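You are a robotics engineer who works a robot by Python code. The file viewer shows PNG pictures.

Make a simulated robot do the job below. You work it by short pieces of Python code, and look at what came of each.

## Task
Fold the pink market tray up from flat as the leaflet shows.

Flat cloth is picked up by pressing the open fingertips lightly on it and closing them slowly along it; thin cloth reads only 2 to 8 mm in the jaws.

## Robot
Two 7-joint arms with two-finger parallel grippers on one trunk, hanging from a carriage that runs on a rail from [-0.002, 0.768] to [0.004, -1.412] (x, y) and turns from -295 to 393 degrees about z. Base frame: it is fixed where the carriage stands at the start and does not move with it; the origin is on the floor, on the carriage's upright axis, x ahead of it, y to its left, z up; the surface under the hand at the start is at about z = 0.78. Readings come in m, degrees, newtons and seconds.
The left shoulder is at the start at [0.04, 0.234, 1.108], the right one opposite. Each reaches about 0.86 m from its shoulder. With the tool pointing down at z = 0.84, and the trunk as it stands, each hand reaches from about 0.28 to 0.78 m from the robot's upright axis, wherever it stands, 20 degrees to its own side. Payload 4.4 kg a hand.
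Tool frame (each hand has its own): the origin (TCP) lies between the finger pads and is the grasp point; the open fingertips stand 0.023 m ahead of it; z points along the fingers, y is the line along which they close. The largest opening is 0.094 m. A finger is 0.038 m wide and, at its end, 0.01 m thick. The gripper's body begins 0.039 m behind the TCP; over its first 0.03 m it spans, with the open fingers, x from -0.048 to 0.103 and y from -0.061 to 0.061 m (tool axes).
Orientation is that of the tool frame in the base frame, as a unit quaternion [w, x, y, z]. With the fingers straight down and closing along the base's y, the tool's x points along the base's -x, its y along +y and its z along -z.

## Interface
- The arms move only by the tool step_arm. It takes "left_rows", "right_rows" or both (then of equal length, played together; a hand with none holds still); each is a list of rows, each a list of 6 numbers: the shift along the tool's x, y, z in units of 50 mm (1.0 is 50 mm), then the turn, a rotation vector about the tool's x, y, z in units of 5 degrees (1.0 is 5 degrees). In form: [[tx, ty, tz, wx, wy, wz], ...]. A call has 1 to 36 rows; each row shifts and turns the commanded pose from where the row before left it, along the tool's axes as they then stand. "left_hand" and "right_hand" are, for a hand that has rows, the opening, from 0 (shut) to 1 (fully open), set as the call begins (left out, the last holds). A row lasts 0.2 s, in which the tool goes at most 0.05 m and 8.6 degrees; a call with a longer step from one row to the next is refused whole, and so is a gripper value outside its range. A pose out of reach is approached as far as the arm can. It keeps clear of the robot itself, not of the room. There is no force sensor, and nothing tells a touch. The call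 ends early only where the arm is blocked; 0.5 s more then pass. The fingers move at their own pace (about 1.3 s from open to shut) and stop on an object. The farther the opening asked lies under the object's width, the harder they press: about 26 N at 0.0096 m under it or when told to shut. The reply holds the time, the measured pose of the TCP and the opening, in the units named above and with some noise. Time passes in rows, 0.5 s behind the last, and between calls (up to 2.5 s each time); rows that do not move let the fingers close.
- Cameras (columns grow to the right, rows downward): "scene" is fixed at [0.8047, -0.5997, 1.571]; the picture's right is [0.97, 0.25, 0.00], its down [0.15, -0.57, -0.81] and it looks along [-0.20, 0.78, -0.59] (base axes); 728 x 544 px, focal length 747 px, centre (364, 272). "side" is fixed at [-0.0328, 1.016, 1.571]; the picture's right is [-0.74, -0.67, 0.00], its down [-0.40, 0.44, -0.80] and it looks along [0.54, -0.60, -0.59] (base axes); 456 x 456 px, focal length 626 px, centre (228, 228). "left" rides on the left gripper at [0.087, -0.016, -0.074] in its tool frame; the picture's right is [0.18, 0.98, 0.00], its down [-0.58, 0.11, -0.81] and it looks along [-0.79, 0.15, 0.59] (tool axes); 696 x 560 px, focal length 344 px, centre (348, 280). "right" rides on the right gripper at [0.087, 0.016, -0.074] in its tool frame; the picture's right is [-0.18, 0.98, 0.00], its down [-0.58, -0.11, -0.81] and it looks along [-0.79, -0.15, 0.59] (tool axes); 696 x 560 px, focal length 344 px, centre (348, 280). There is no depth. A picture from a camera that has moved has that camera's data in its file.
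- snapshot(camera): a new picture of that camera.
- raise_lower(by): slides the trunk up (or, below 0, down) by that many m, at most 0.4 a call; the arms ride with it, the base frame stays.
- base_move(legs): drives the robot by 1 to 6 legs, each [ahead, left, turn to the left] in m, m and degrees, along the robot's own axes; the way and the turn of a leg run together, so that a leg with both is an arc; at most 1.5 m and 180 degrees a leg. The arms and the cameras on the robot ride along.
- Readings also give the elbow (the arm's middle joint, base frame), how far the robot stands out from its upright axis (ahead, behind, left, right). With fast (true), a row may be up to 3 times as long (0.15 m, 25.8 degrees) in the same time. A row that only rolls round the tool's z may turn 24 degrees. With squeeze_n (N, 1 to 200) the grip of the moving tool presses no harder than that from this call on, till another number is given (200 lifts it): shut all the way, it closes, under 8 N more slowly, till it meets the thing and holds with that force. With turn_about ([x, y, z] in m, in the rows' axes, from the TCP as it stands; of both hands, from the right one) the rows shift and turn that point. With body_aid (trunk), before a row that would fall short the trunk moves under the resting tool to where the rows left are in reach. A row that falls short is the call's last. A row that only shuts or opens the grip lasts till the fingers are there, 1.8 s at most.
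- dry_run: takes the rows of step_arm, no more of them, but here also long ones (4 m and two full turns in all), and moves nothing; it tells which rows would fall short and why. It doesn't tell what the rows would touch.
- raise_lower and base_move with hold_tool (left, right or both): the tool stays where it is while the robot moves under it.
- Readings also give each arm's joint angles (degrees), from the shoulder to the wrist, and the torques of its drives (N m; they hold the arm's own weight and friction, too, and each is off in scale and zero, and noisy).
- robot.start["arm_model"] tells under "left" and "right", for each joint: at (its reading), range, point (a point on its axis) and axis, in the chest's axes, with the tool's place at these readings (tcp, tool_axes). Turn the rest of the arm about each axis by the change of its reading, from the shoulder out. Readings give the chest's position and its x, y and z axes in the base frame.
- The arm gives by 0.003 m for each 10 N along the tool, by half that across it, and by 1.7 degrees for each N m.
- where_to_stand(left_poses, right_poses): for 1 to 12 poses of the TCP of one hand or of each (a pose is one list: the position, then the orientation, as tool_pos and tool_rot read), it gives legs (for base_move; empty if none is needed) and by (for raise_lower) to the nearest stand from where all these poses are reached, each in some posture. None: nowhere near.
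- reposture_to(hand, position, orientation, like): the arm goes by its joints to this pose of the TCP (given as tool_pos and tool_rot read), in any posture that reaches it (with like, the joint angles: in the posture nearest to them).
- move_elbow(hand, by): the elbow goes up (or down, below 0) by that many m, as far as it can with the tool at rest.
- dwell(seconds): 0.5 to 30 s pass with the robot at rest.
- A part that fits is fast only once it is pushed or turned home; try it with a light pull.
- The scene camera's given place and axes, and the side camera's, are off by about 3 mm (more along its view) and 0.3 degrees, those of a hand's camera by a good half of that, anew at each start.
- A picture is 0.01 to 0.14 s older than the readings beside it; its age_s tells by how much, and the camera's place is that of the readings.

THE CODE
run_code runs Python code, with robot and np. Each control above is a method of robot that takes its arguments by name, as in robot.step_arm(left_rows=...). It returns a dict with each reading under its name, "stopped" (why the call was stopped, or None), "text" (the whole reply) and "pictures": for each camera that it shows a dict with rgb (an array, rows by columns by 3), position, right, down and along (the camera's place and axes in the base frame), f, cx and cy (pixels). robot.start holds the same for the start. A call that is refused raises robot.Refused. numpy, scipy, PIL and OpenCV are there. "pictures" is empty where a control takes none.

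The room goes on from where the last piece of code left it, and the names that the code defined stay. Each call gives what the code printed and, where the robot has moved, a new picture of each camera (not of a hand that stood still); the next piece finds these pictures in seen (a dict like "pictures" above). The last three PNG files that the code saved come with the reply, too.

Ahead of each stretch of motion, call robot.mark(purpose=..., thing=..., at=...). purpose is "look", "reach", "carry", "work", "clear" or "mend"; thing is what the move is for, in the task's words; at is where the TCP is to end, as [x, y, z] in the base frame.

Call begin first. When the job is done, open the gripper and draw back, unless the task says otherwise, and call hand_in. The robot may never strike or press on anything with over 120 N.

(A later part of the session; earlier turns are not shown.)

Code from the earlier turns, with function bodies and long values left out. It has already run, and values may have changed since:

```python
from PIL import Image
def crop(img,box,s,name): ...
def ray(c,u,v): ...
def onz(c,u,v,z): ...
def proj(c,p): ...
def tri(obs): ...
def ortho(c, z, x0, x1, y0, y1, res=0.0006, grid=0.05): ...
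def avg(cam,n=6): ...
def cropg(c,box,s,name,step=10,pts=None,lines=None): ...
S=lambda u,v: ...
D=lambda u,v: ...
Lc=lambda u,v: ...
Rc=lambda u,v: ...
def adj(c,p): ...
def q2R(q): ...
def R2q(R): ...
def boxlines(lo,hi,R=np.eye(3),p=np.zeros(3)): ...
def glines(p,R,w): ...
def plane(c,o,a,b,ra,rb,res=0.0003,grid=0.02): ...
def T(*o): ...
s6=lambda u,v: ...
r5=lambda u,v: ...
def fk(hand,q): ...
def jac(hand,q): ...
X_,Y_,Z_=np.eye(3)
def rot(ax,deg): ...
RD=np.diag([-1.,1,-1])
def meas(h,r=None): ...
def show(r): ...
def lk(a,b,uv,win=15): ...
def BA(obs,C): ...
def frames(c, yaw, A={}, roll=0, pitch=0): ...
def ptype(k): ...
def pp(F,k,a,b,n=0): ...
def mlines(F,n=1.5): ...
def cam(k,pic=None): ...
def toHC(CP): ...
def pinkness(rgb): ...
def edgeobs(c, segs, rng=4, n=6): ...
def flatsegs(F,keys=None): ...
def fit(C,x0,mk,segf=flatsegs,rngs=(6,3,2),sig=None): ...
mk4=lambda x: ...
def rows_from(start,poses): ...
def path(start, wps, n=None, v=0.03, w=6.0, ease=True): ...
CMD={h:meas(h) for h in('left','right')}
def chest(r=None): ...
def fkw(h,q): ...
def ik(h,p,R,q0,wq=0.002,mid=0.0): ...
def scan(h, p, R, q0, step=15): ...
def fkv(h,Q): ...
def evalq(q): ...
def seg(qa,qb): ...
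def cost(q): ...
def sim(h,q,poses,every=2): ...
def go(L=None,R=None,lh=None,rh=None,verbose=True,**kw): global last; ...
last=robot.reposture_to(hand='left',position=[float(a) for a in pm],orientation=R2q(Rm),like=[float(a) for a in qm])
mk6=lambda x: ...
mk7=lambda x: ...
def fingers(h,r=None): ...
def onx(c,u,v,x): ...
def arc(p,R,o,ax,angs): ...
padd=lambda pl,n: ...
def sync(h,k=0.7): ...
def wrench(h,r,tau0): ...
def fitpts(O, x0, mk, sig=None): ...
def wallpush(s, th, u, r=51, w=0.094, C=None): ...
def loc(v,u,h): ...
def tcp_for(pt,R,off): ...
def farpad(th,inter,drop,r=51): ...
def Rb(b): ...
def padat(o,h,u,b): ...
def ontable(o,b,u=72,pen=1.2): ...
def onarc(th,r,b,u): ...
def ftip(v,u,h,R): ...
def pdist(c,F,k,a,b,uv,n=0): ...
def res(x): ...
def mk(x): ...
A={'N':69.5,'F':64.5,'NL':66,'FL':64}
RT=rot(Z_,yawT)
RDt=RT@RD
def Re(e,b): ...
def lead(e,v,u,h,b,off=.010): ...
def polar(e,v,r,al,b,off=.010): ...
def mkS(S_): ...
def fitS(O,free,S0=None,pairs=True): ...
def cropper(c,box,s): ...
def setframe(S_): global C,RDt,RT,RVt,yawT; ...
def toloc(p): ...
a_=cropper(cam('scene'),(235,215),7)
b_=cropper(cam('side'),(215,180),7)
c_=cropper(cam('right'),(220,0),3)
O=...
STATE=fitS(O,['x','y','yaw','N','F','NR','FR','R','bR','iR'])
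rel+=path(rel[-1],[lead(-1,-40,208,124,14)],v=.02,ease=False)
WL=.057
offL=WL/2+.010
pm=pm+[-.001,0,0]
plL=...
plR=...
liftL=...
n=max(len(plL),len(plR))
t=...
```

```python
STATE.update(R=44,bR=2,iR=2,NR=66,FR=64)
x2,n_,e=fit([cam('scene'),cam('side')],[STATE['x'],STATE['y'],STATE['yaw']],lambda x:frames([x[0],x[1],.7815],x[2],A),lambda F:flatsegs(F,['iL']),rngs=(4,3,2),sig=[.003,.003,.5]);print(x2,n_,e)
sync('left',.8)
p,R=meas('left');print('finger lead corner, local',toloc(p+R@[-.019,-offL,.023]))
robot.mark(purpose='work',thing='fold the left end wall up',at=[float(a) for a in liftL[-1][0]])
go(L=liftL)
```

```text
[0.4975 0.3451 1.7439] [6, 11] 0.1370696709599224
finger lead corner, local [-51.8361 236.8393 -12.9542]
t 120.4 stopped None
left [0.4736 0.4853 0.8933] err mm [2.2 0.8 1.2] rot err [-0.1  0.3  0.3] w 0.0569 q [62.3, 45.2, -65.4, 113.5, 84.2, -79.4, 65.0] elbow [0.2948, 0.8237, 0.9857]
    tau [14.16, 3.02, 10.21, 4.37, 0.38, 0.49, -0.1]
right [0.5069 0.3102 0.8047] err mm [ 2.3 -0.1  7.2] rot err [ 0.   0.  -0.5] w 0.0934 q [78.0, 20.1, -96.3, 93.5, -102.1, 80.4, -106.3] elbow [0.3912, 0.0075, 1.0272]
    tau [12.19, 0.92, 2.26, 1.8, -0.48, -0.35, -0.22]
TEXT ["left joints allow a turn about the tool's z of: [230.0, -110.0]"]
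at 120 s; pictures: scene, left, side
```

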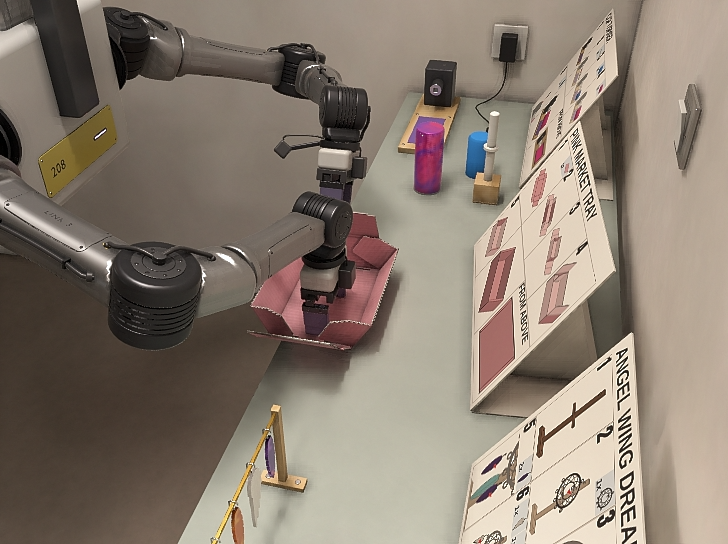

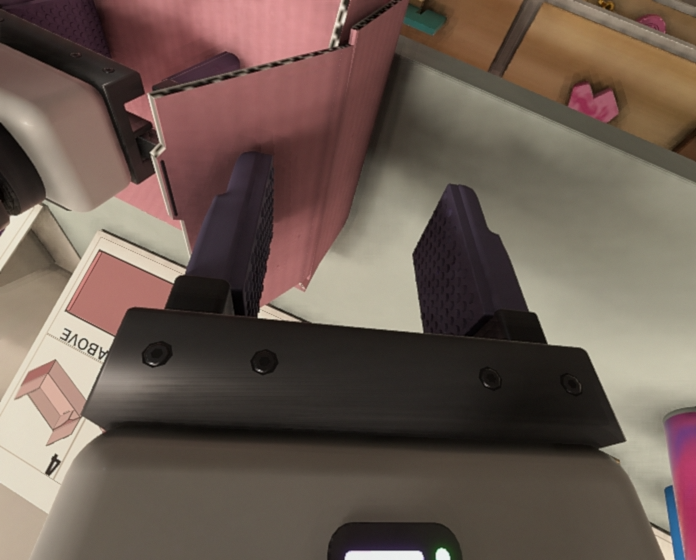

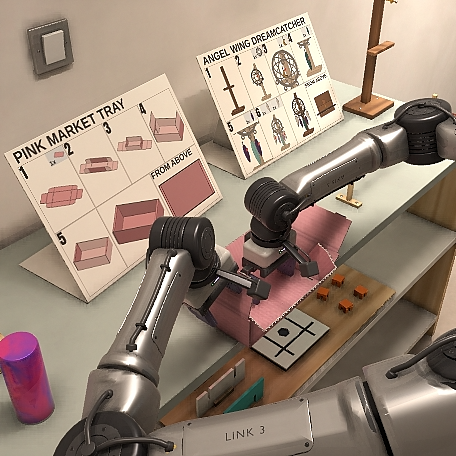

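```python
cropg(cam('scene'),(235,200,415,365),7,'a.png')
cropg(cam('side'),(180,195,365,360),7,'b.png')
cropg(cam('left'),(120,0,440,320),3,'c.png',20)
```

```text
at 120 s; pictures: a.png, b.png, c.png
```

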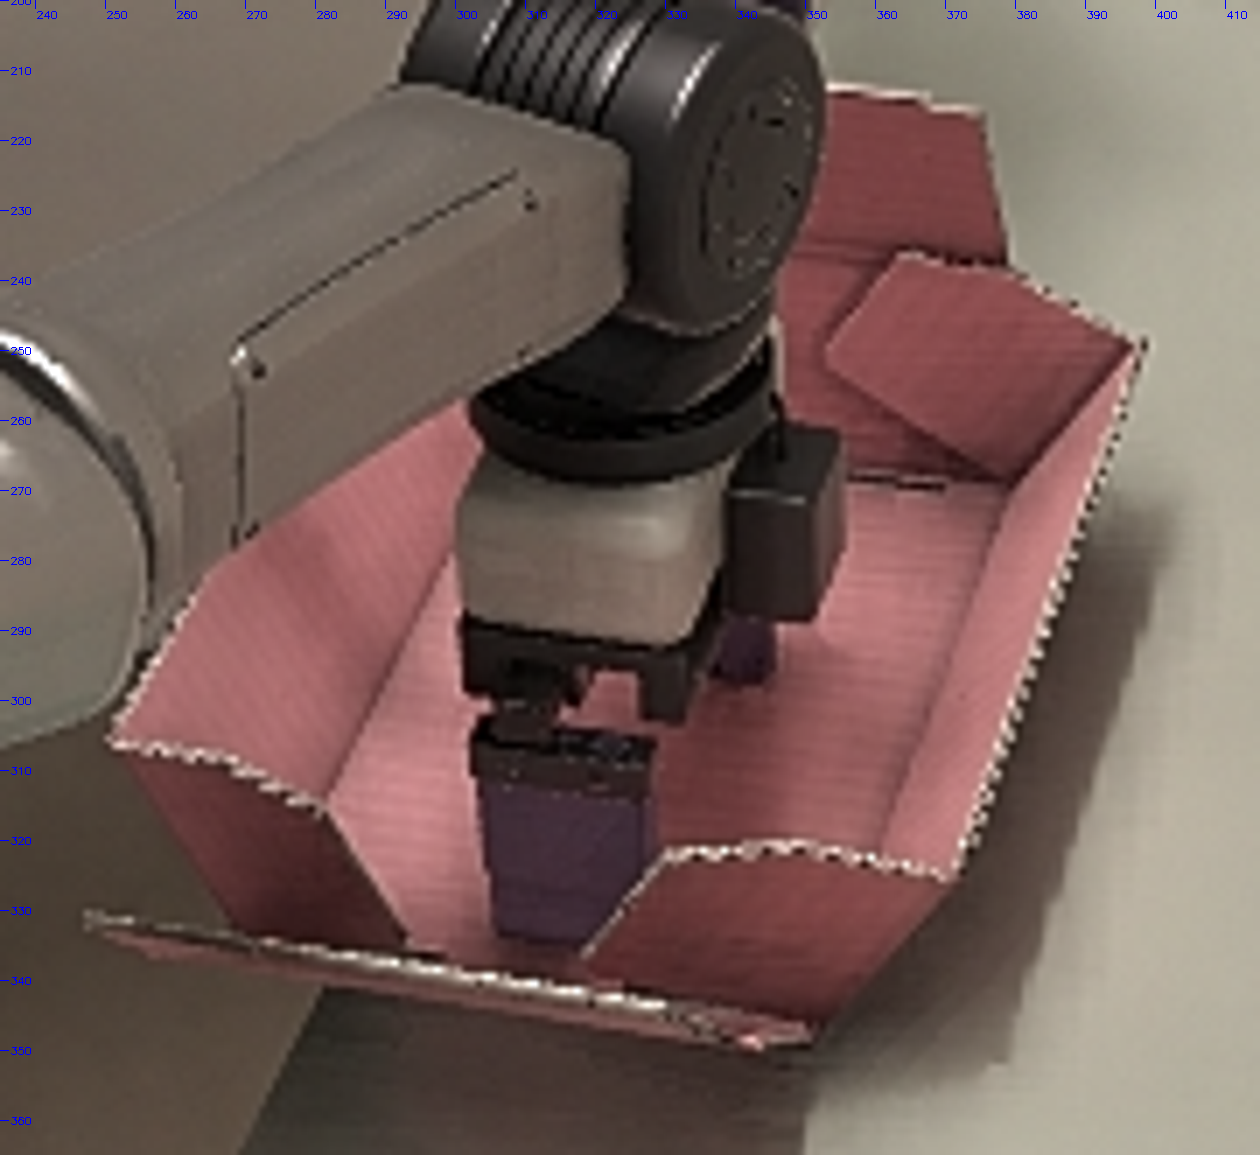

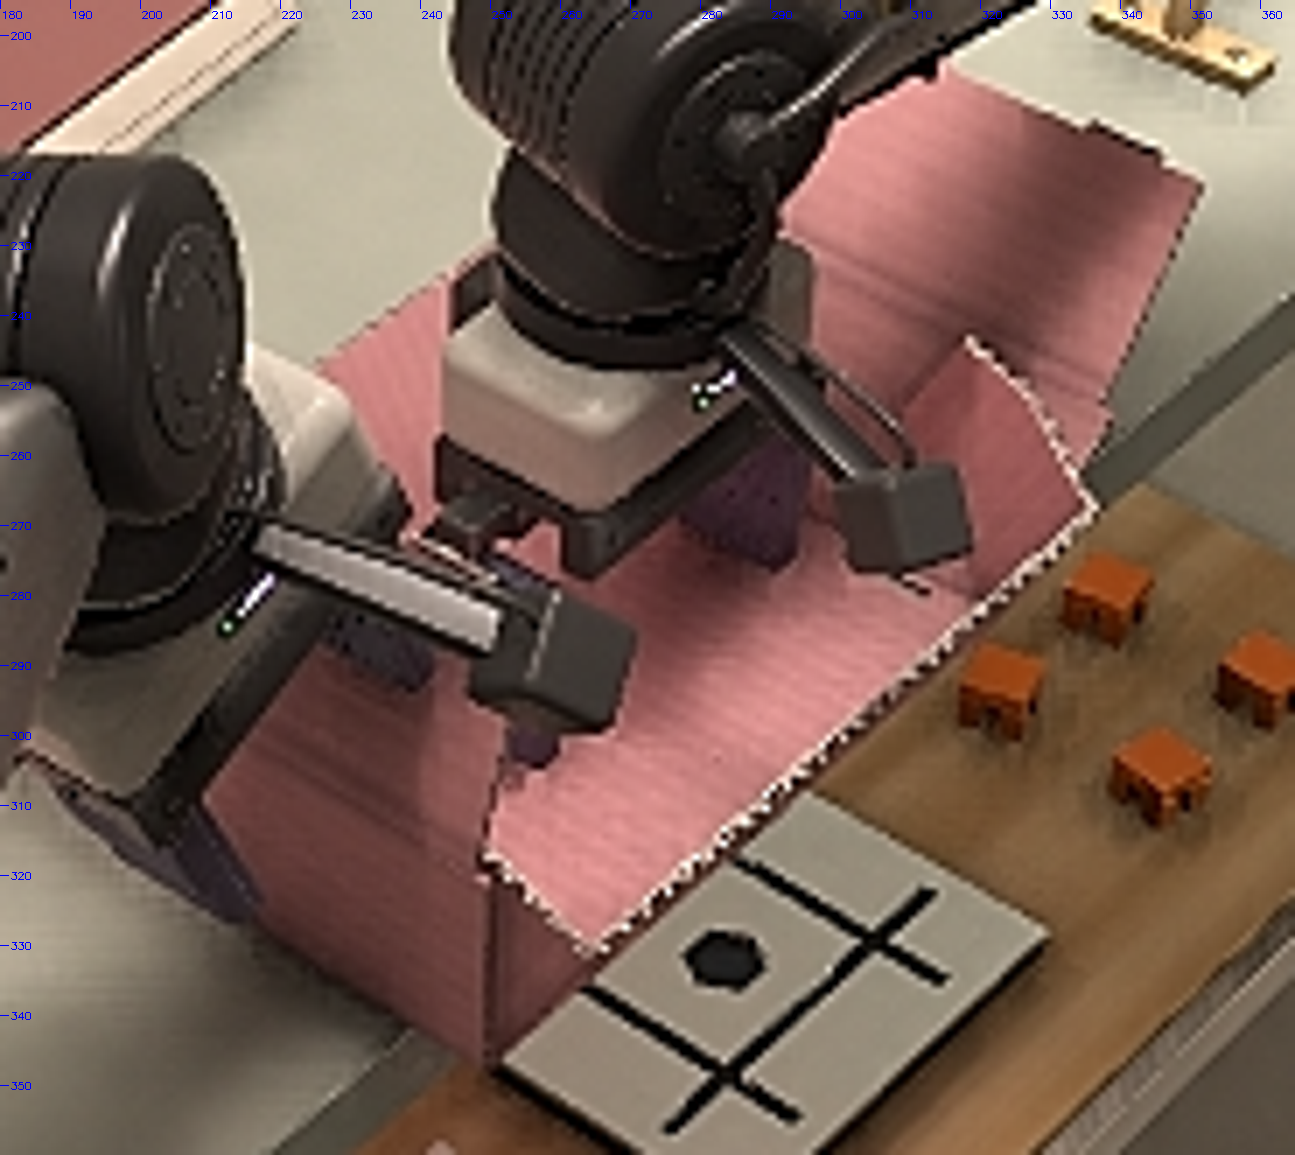

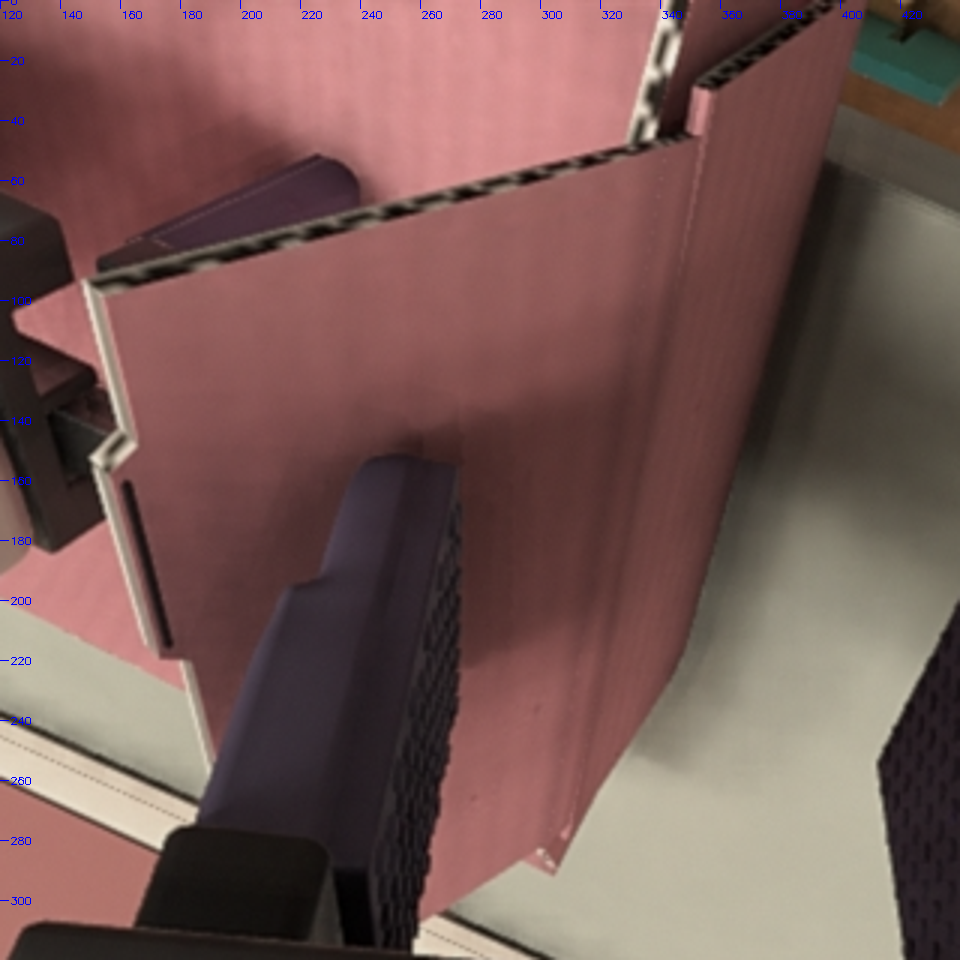

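```python
a_=cropper(cam('scene'),(235,200),7);b_=cropper(cam('side'),(180,195),7);c_=cropper(cam('left'),(120,0),3)
O=[a_(985,112,'iL',61,61,0),a_(1143,345,'F',62,104.5,0),a_(953,876,'F',62,-104.5,0),a_(111,738,'N',62,-104.5,0),a_(901,256,'FL',62.5,44.5,0),a_(825,353,'FL',62.5,6,1.5),a_(945,486,'B',49,101,1.5),a_(325,807,'NR',62.5,44.5,0),a_(668,856,'FR',62.5,44.5,0),a_(583,955,'FR',62.5,6,0),a_(85,918,'iR',61,-61,0),a_(760,1044,'R',64,67.5,0),
 b_(1205,183,'iR',61,-61,0),b_(1113,413,'R',64,-67.5,0),b_(1097,508,'N',62,-104.5,0),b_(590,950,'N',62,104.5,0),b_(968,341,'NR',62.5,44.5,0),b_(930,592,'B',-49,-101,1.5),b_(483,880,'L',64,-67.5,0),b_(490,1066,'L',0,-67.5,-1),
 c_(95,287,'iL',61,-61,0),c_(703,87,'L',64,-67.5,0),c_(556,872,'F',62,104.5,-1.5)]
STATE.update(L=90,bL=9,iL=9,NL=92,FL=92)
STATE=fitS(O,['x','y','yaw','N','F','NR','FR','FL','R','bR','iR','L','bL','iL'])
setframe(STATE);p,R=meas('left');print(toloc(p+R@[0,-offL,.023]),toloc(meas('right')[0]))
```

```text
{'x': 0.4997, 'y': 0.3453, 'yaw': 0.8, 'N': 63.2, 'F': 58.6, 'NR': 66.8, 'FR': 66.6, 'FL': 90.6, 'R': 41.3, 'bR': 2.6, 'iR': 2.7, 'L': 88.5, 'bL': 11.3, 'iL': 11.4}
res [0.9 0.9 0.9 0.4 0.6 0.6 1.1 0.5 0.4 0.3 0.2 0.9 0.3 0.4 0.4 1.  0.4 1.1 1.6 1.  0.3 1.4 1. ]
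[-23.176   95.8255 106.541 ] [  6.7056 -35.2026  23.2   ]
at 120 s; pictures: none, as the robot has not moved
```

```python
def innerpt(sig,r,E=90,n=1.5):
    a=np.radians(E+(180-E-sig)/2);e=np.radians(E);s=np.radians(sig)
    H=np.array([107.5+64*np.cos(e)+6*np.cos(a),64*np.sin(e)+6*np.sin(a)])
    return H+r*np.array([-np.cos(s),np.sin(s)])+n*np.array([np.sin(s),np.cos(s)])
sync('left',.4)
vF=-22
roll=[]
for sig,r,b,off in[(60,42,25,offL),(52,44,26,offL),(44,46,27,offL),(36,49,28,offL),(28,43,29,WL/2),(21,43,30,WL/2),(17,43,30,WL/2)]:
    u,h=innerpt(sig,r);roll.append(lead(1,vF,u,h,b,off));p,R=roll[-1]
    print(sig,np.round([u,h]),'outer pad edge',np.round(toloc(p+R@[0,WL/2,.023])))
robot.mark(purpose='work',thing='roll the left inner wall over the ears',at=[float(a) for a in roll[-1][0]])
go(L=roll)
```

```text
60 [ 86. 107.] outer pad edge [-22. 147.  79.]
52 [ 80. 105.] outer pad edge [-22. 140.  76.]
44 [ 73. 103.] outer pad edge [-22. 133.  72.]
36 [66. 99.] outer pad edge [-22. 125.  68.]
28 [67. 91.] outer pad edge [-22. 117.  63.]
21 [64. 86.] outer pad edge [-22. 114.  57.]
17 [63. 83.] outer pad edge [-22. 113.  54.]
t 122.3 stopped None
left [0.4773 0.444  0.8695] err mm [ 1.  -0.4 -0.5] rot err [-0.2 -0.   0. ] w 0.0571 q [58.6, 40.7, -65.4, 111.2, 82.1, -73.4, 63.7] elbow [0.3049, 0.8021, 0.961]
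    tau [14.15, 3.54, 9.62, 3.92, 0.16, 0.4, -0.15]
right [0.507  0.3102 0.8047] err mm [ 2.4 -0.1  7.2] rot err [ 0.   0.  -0.5] w 0.0935 q [78.0, 20.1, -96.3, 93.5, -102.1, 80.4, -106.4] elbow [0.3912, 0.0075, 1.0272]
    tau [12.01, 0.71, 2.33, 1.66, -0.47, -0.34, -0.21]
TEXT ["left joints allow a turn about the tool's z of: [230.0, -110.0]"]
at 122 s; pictures: scene, left, side
```

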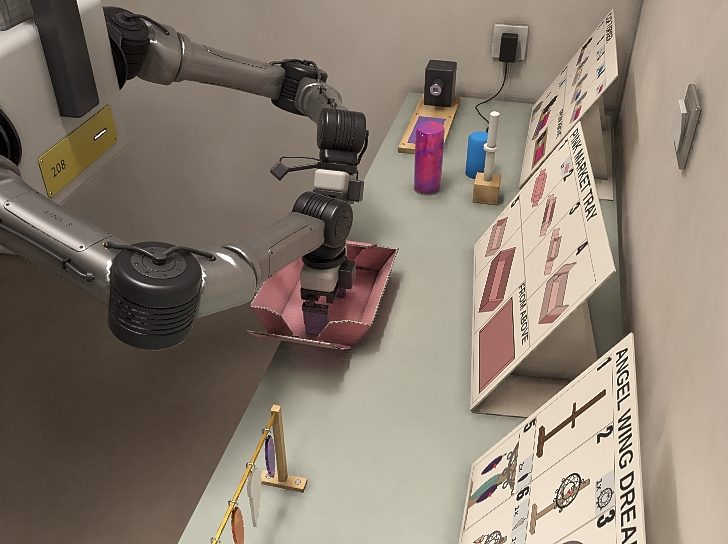

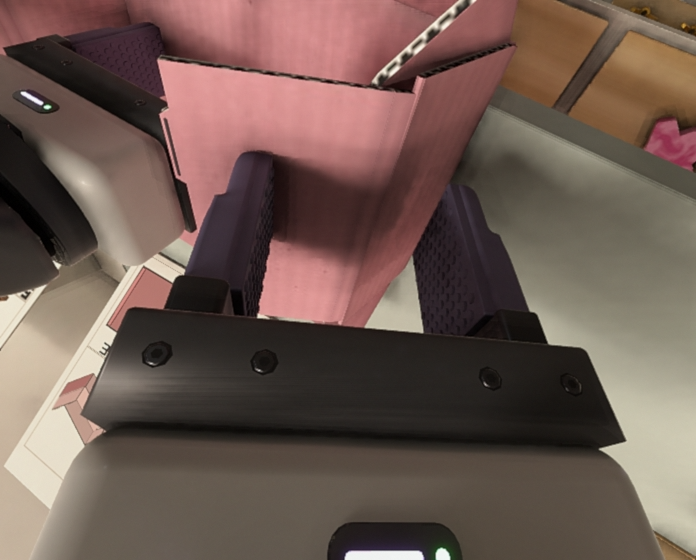

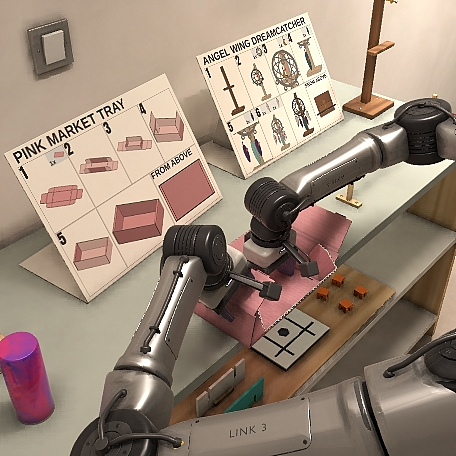

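```python
pm,Rm=meas('right');pm=pm+[-.001,0,0]
Ry=lambda a:RT@rot(Z_,a)@RD
vH=2.7
plR=[(pm+[0,0,-.003],CMD['right'][1])]+path((pm,CMD['right'][1]),[(pm+[0,0,.03],RDt,.016),ftip(5,-42,76,Ry(-3))+(.022,),ftip(4,-85,90,Ry(-35)),ftip(vH,-118,88,Ry(-80)),ftip(vH,-121,74,Ry(-90))+(.01,)],v=.03,w=8)
print(len(plR));t=robot.dry_run(right_rows=rows_from(CMD['right'],plR+[ftip(vH,-108,50,Ry(-90))]))['text'];print(t)
if 'every row is in reach' in t:
    robot.mark(purpose='reach',thing='tops of the two right ears',at=[float(a) for a in plR[-1][0]])
    go(R=plR)
```

```text
18
every row is in reach
t 126.2 stopped None
left [0.4773 0.4442 0.8696] err mm [ 1.  -0.2 -0.4] rot err [-0.2 -0.   0. ] w 0.0571 q [58.5, 40.6, -65.5, 110.9, 81.9, -73.2, 63.5] elbow [0.3054, 0.798, 0.9631]
    tau [14.62, 3.07, 9.43, 3.58, 0.12, 0.35, -0.14]
right [0.5037 0.2248 0.8794] err mm [-0.4  0.4  0.9] rot err [ 0.1  0.2 -0. ] w 0.0937 q [81.2, 33.4, -89.5, 103.4, -98.0, 87.4, -20.9] elbow [0.362, -0.0722, 1.0601]
    tau [19.92, 1.49, 7.95, 2.87, -0.08, -0.04, -0.04]
TEXT ["right joints allow a turn about the tool's z of: [190.0, -150.0]"]
at 126 s; pictures: scene, right, side
```

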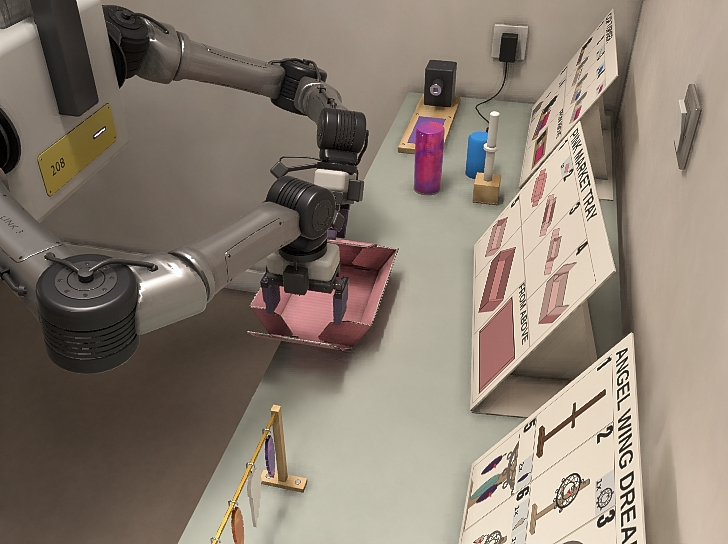

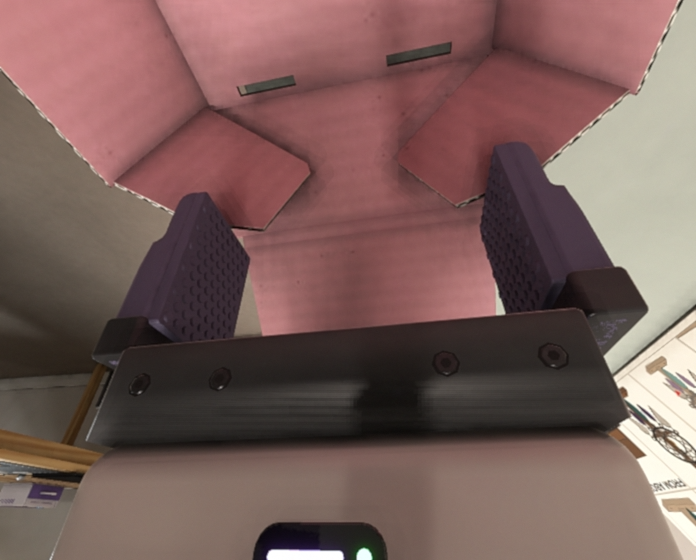

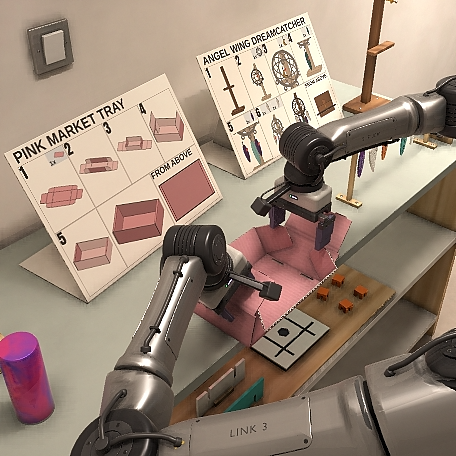

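```python
cR=cam('right')
O=[(cR,238,91.5,'B',-49,-101,1.5),(cR,295,80,'B',-22,-101,1.5),(cR,387.5,61.5,'B',22,-101,1.5),(cR,451.5,47,'B',49,-101,1.5),(cR,111,184,'N',62,-104.5,0),(cR,637,92,'F',62,-104.5,0),(cR,263,230,'NR',62.5,44.5,0),(cR,310,173,'NR',62.5,6,0),(cR,457,206,'FR',62.5,44.5,0),(cR,398,160,'FR',62.5,6,0)]
def fit1(O,free,S0):
    def mk(x):
        S_=dict(S0);S_.update(zip(free,x));return mkS(S_)
    x,e=fitpts(O,[S0[k] for k in free],mk);S_=dict(S0);S_.update(zip(free,x));print({k:round(float(S_[k]),4 if k in 'xyz' else 1) for k in free},e);return S_
S1=fit1(O,['x','y','z','yaw','N','F','NR','FR'],STATE)
F1=mkS(S1);Bc=np.c_[cR['right'],cR['down'],cR['along']]
p,R=meas('right')
for k in('NR','FR'):
    print(k,[np.round(R.T@(pp(F1,k,a,b)-p)*1000,1) for a,b in((38,58),(48,52.5),(62.5,44.5))])
print('centre in tool',R.T@(pp(F1,'B',0,-107.5)-p)*1000)
cropg(cR,(0,0,696,340),2,'a.png',20,lines=mlines(F1,0)+fingers('right'))
```

```text
{'x': 0.5012, 'y': 0.344, 'z': 0.7841, 'yaw': 1.0, 'N': 61.4, 'F': 58.7, 'NR': 66.1, 'FR': 66.6} [ 0.9  0.  -1.5  0.3  1.4 -0.7  0.2  0.9 -1.1  0.3 -0.5 -0.5  0.2 -0.3  0.7  0.3  0.  -1.4 -0.2  1.5]
NR [array([ -1.2, -64.6,  28.4]), array([ -5.2, -53.9,  28.8]), array([-11. , -38.4,  29.4])]
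FR [array([-0.4, 67.1, 27.7]), array([-4.4, 56.5, 27.7]), array([-10.2,  41. ,  27.7])]
centre in tool [11.6013 -0.0019 95.6527]
at 126 s; pictures: a.png
```

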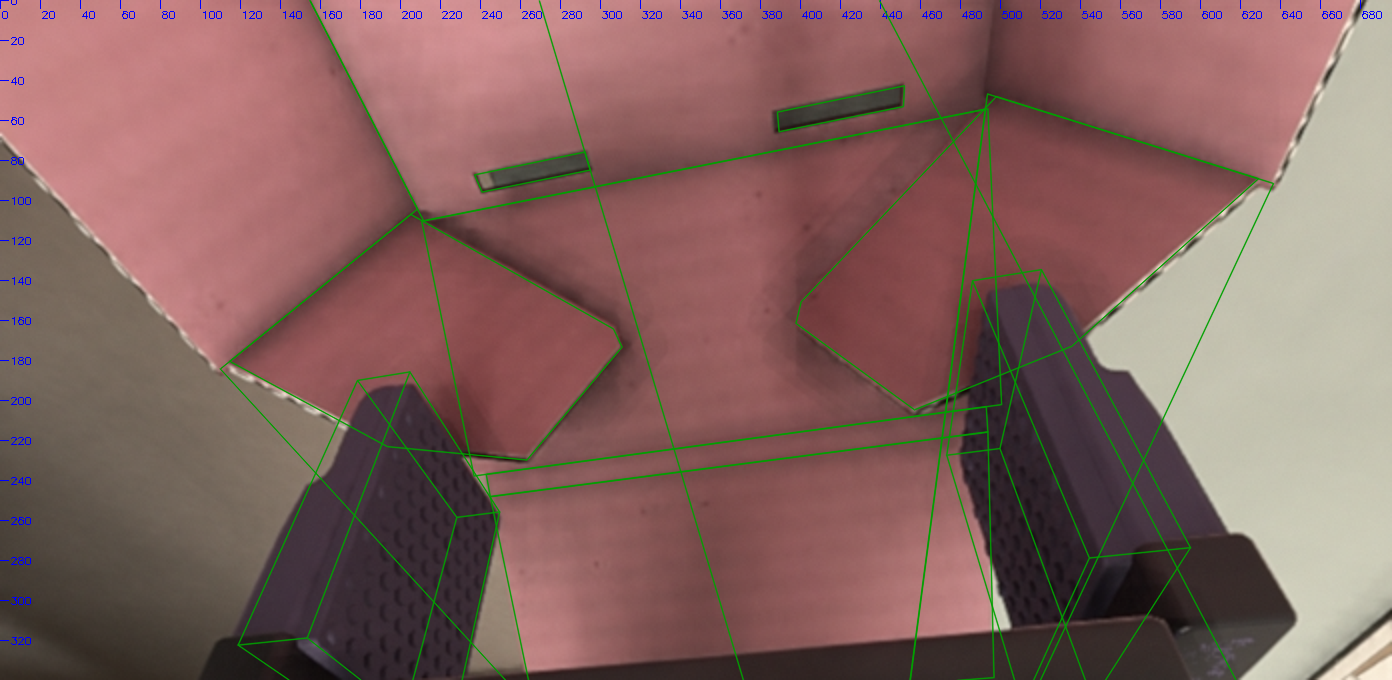

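```python
sync('right',.7);vH=3.3
robot.mark(purpose='work',thing='pull both long walls upright by their ears',at=[float(a) for a in ftip(vH,-108,52,Ry(-90))[0]])
go(R=path(CMD['right'],[ftip(vH,-121,64.5,Ry(-90))],n=4))
go(R=path(CMD['right'],[ftip(vH,-119,60,Ry(-90))],n=4),rh=60/94)
```

```text
t 127.5 stopped None
left [0.4773 0.4438 0.8694] err mm [ 1.  -0.6 -0.6] rot err [-0.2 -0.   0. ] w 0.0571 q [58.5, 40.6, -65.5, 110.9, 81.9, -73.3, 63.5] elbow [0.3054, 0.798, 0.9631]
    tau [14.49, 3.06, 9.6, 3.56, 0.12, 0.42, -0.1]
right [0.5063 0.2219 0.871 ] err mm [ 1.6 -2.5  2. ] rot err [ 0.  -0.3 -0.2] w 0.0935 q [80.6, 33.5, -89.8, 103.1, -99.0, 86.8, -21.1] elbow [0.3624, -0.0703, 1.0567]
    tau [17.27, 0.57, 6.67, 2.8, -0.04, -0.31, 0.09]
TEXT ["right joints allow a turn about the tool's z of: [190.0, -150.0]"]
t 129.0 stopped None
left [0.4773 0.445  0.8705] err mm [1.  0.6 0.5] rot err [ 0.1 -0.2 -0.1] w 0.0568 q [58.5, 40.7, -65.6, 110.9, 81.9, -73.4, 63.5] elbow [0.306, 0.8025, 0.9611]
    tau [14.36, 2.91, 9.86, 4.35, 0.31, 0.72, -0.04]
right [0.505  0.2241 0.8678] err mm [ 0.3 -2.3  3.3] rot err [-0.2 -0.5 -0.2] w 0.0595 q [80.3, 33.2, -90.1, 103.2, -99.6, 86.7, -20.6] elbow [0.3637, -0.0719, 1.053]
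    tau [15.17, 0.11, 5.39, 2.73, 0.05, -0.37, 0.03]
TEXT ["right joints allow a turn about the tool's z of: [200.0, -150.0]"]
at 129 s; pictures: scene, right, side
```

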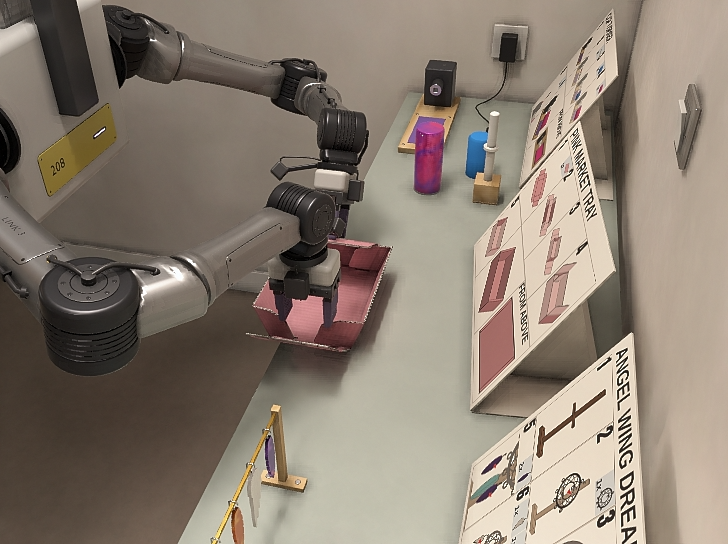

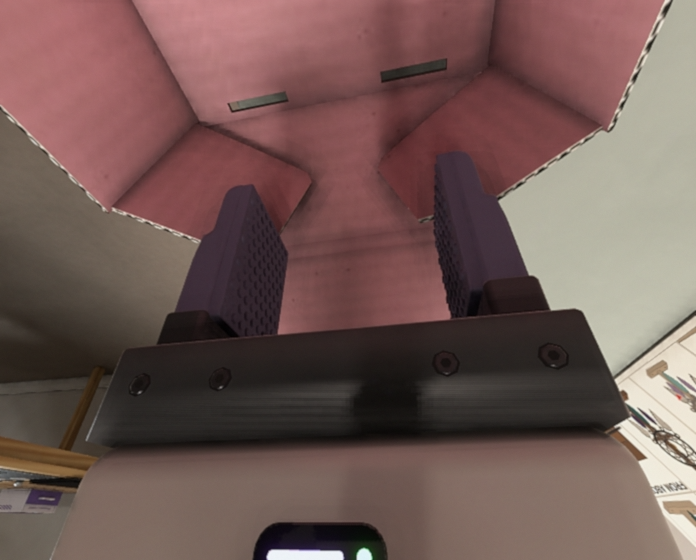

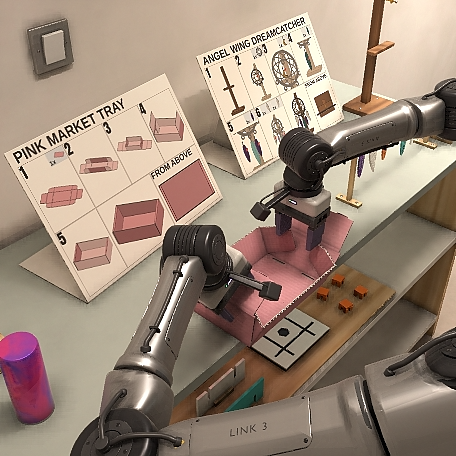

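```python
cR=cam('right')
O=[(cR,229,107,'B',-49,-101,1.5),(cR,287,96,'B',-22,-101,1.5),(cR,381,77,'B',22,-101,1.5),(cR,447,64,'B',49,-101,1.5),(cR,107,209,'N',62,-104.5,0),(cR,609,129,'F',62,-104.5,0),(cR,311,180,'NR',62.5,6,0),(cR,422,222,'FR',62.5,44.5,0),(cR,378,168,'FR',62.5,6,0)]
S1=fit1(O,['x','y','z','yaw','N','F','NR','FR'],S1)
F1=mkS(S1);p,R=meas('right')
for k in('NR','FR'):
    print(k,[np.round(R.T@(pp(F1,k,a,b)-p)*1000,1) for a,b in((38,58),(48,52.5),(62.5,44.5))])
print('centre in tool',R.T@(pp(F1,'B',0,-107.5)-p)*1000)
cropg(cR,(0,0,696,340),2,'a.png',20,lines=mlines(F1,0)+fingers('right'))
r=robot.snapshot(camera='left');Image.fromarray(r['pictures']['left']['rgb']).save('b.png')
```

```text
{'x': 0.501, 'y': 0.3423, 'z': 0.7842, 'yaw': 0.4, 'N': 68.2, 'F': 68.3, 'NR': 67.1, 'FR': 67.0} [ 0.2  0.1 -1.8  0.2  1.6  0.3 -0.6  0.8 -0.2 -0.6  0.4 -0.6  0.7  0.1 -1.1 -1.5  0.8  1.6]
NR [array([ -1. , -59.4,  16.6]), array([ -5. , -48.8,  18.4]), array([-10.7, -33.5,  21.1])]
FR [array([-1.5, 52.7, 17.6]), array([-5.4, 42.1, 19.2]), array([-11. ,  26.6,  21.6])]
centre in tool [10.959  -3.8215 83.8759]
at 129 s; pictures: a.png, b.png
```

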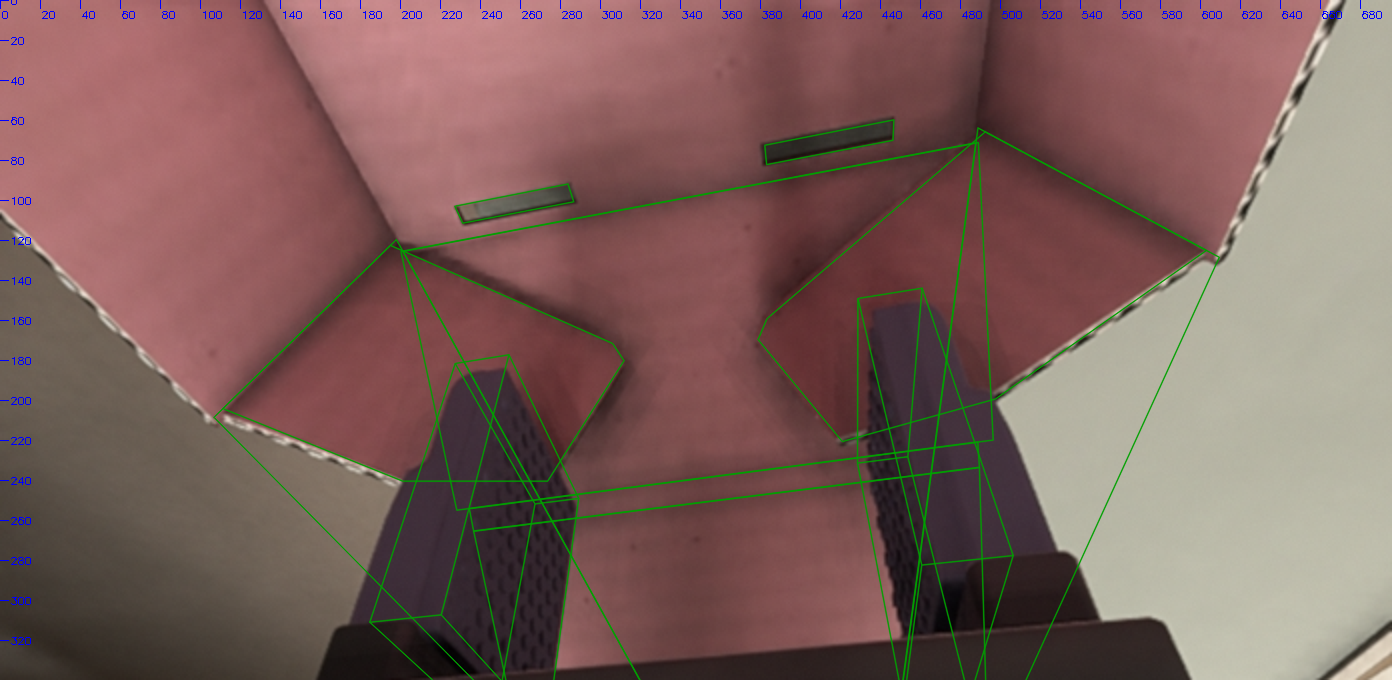

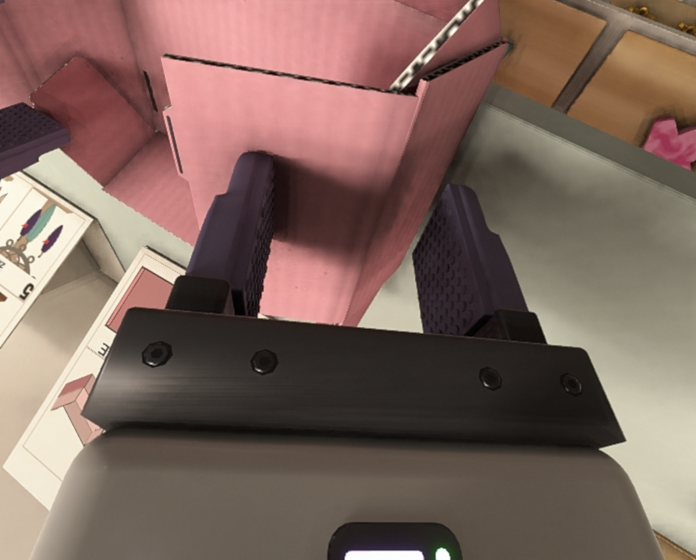

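```python
cL=cam('left',r['pictures']['left'])
cropg(cL,(340,0,540,150),6,'a.png',20)
cropg(cam('scene'),(320,220,410,300),12,'b.png')
cropg(cam('side'),(185,265,305,360),10,'c.png')
```

```text
at 129 s; pictures: a.png, b.png, c.png
```

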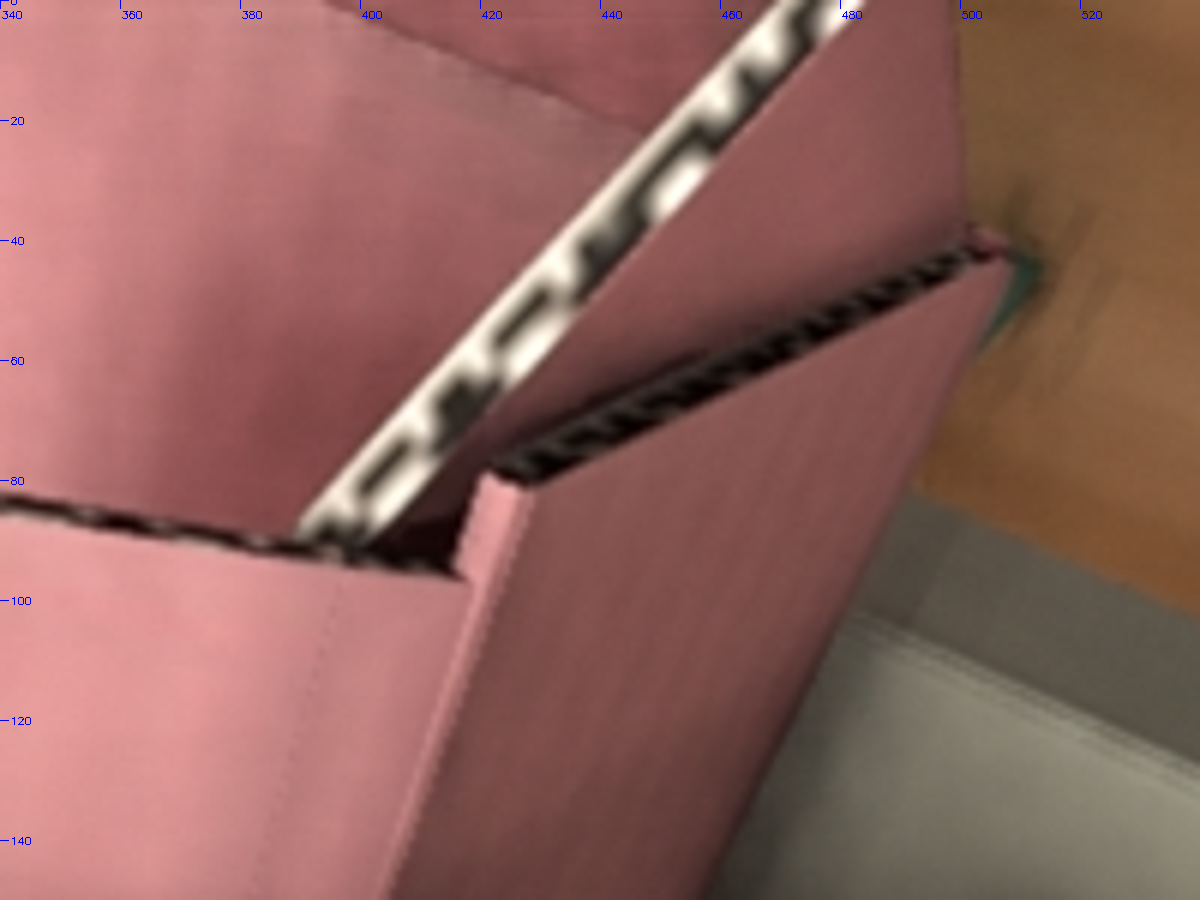

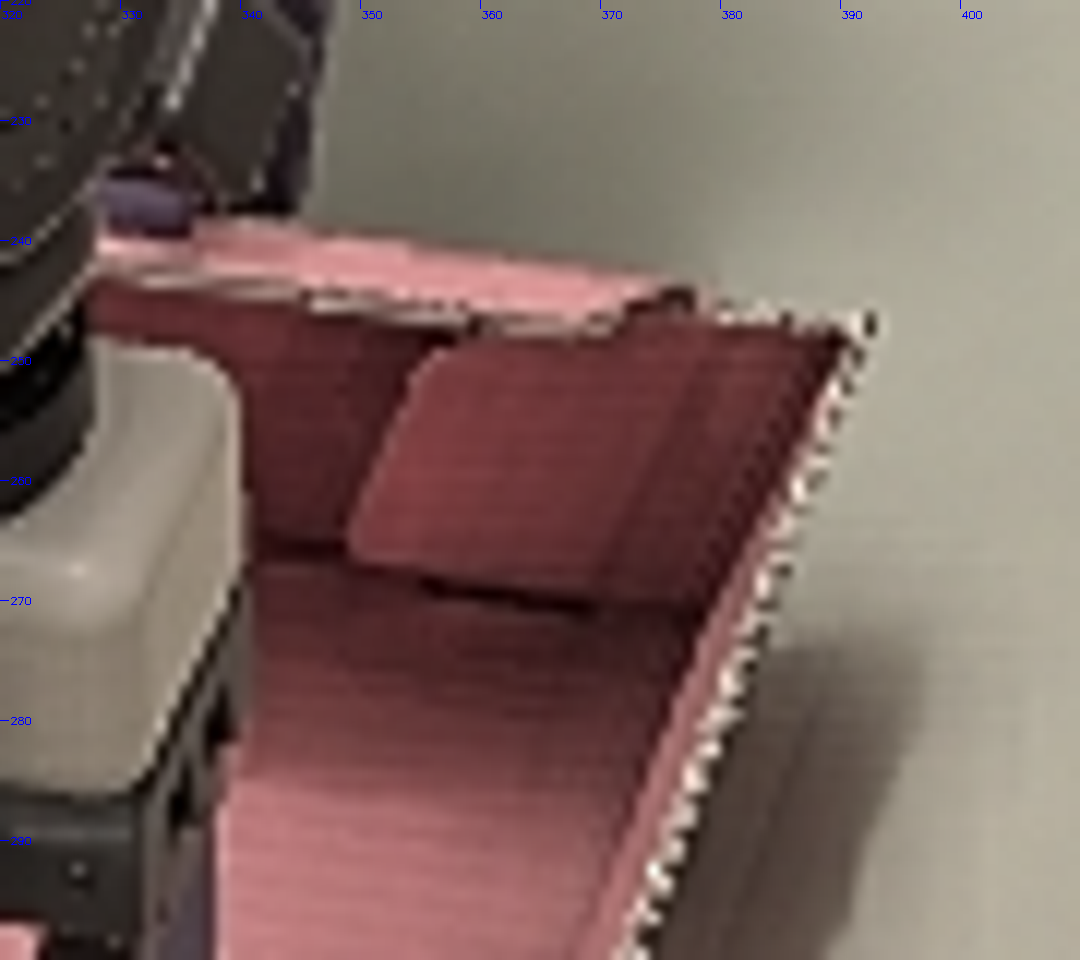

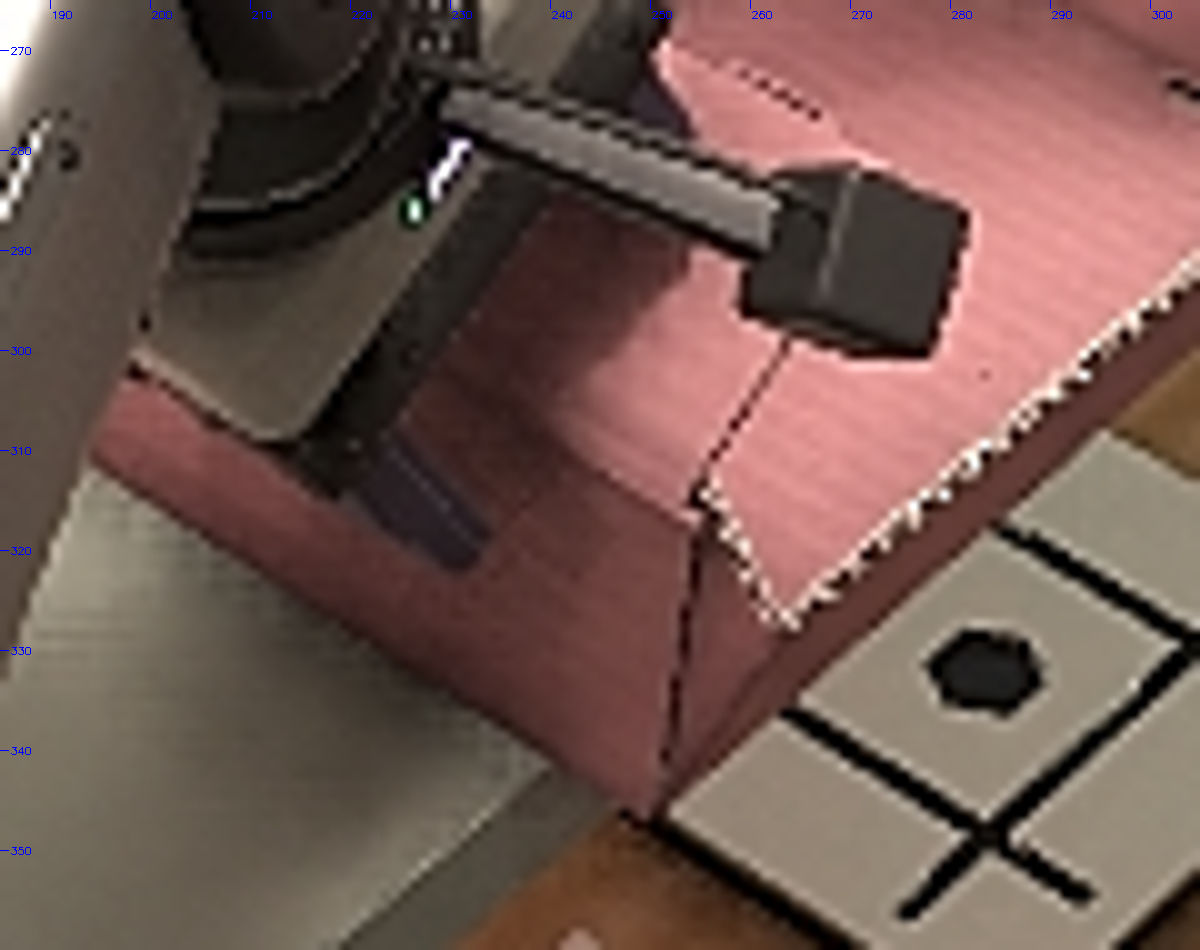

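```python
c_=cropper(cL,(340,0),6);a_=cropper(cam('scene'),(320,220),12);b_=cropper(cam('side'),(185,265),10)
O=[c_(510,480,'L',64,-67.5,0),c_(995,250,'L',0,-67.5,0),(cL,163,56,'iL',61,-61,0),c_(320,545,'iL',0,-64,-1.5),
 a_(868,325,'F',62,104.5,0),a_(350,550,'FL',62.5,6,1.5),a_(420,372,'FL',62.5,44.5,1.5),a_(610,325,'iL',61,61,0),a_(592,612,'B',49,101,1.5),a_(690,295,'L',64,67.5,0),
 b_(783,622,'N',62,104.5,0),b_(697,526,'L',64,-67.5,0),b_(655,815,'L',0,-67.5,-1)]
O+=[(cR,229,107,'B',-49,-101,1.5),(cR,447,64,'B',49,-101,1.5),(cR,107,209,'N',62,-104.5,0),(cR,609,129,'F',62,-104.5,0)]
S2=dict(STATE);S2.update(L=95,bL=35,iL=35,N=68,F=68,NL=105,FL=105)
S2=fitS(O,['x','y','yaw','N','F','FL','L','bL','iL','pitch'],S2)
setframe(S2);p,R=meas('left');print(toloc(p+R@[0,-WL/2,.023]),toloc(p+R@[0,WL/2,.023]))
```

```text
{'x': 0.5, 'y': 0.3425, 'yaw': 0.6, 'N': 68.5, 'F': 69.3, 'FL': 116.7, 'L': 98.3, 'bL': 37.1, 'iL': 16.3, 'pitch': 0.2}
res [2.4 2.3 0.2 2.2 0.3 1.3 1.8 4.4 0.3 3.5 0.8 1.7 0.8 0.2 0.2 0.3 0.6]
[-21.4778  66.5525  83.2734] [-21.506  115.9616  54.8527]
at 129 s; pictures: none, as the robot has not moved
```

```python
setframe(STATE)
pL0,RL0=CMD['left']
go(L=path(CMD['left'],[(pL0+RT@np.array([0,.009,-.001]),RL0)],n=5),R=path(CMD['right'],[ftip(2.3,-119,57,Ry(-90))],n=5))
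sA=robot.snapshot(camera='left')['pictures']['left'];Image.fromarray(sA['rgb']).save('a.png')
go(R=path(CMD['right'],[ftip(1.5,-114,53.5,Ry(-90))],n=4),rh=38/94)
sB=robot.snapshot(camera='left')['pictures']['left'];Image.fromarray(sB['rgb']).save('b.png')
```

```text
t 130.3 stopped None
left [0.478  0.4524 0.8702] err mm [ 1.8 -1.   1.2] rot err [-0.3 -0.2 -0.1] w 0.0573 q [58.1, 41.8, -65.1, 111.1, 82.6, -73.1, 62.4] elbow [0.3004, 0.8049, 0.9616]
    tau [13.46, 4.58, 9.09, 3.09, 0.01, 0.21, -0.19]
right [0.5041 0.2249 0.8674] err mm [ 0.4 -1.4  5.9] rot err [-0.3 -0.8 -0.2] w 0.0586 q [80.3, 33.1, -90.1, 103.2, -100.0, 86.6, -20.4] elbow [0.363, -0.0695, 1.0545]
    tau [13.11, -0.45, 4.07, 2.4, 0.15, -0.76, 0.04]
TEXT ["left joints allow a turn about the tool's z of: [230.0, -110.0]", "right joints allow a turn about the tool's z of: [200.0, -150.0]"]
t 131.4 stopped None
left [0.4768 0.4529 0.8683] err mm [ 0.6 -0.5 -0.7] rot err [-0.  -0.  -0.1] w 0.0569 q [58.1, 41.9, -65.2, 111.1, 82.5, -73.3, 62.4] elbow [0.3004, 0.8049, 0.9616]
    tau [14.59, 2.1, 9.6, 4.22, 0.3, 0.75, -0.11]
right [0.5045 0.2292 0.8639] err mm [ 1.7 -2.1  5.9] rot err [-0.2 -0.6 -0.3] w 0.0365 q [79.9, 32.5, -90.3, 102.9, -100.2, 86.3, -19.9] elbow [0.3646, -0.0672, 1.0499]
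    tau [13.39, -0.7, 4.38, 2.12, 0.05, -0.69, -0.03]
TEXT ["right joints allow a turn about the tool's z of: [200.0, -150.0]"]
at 131 s; pictures: scene, right, left, side, a.png, b.png
```

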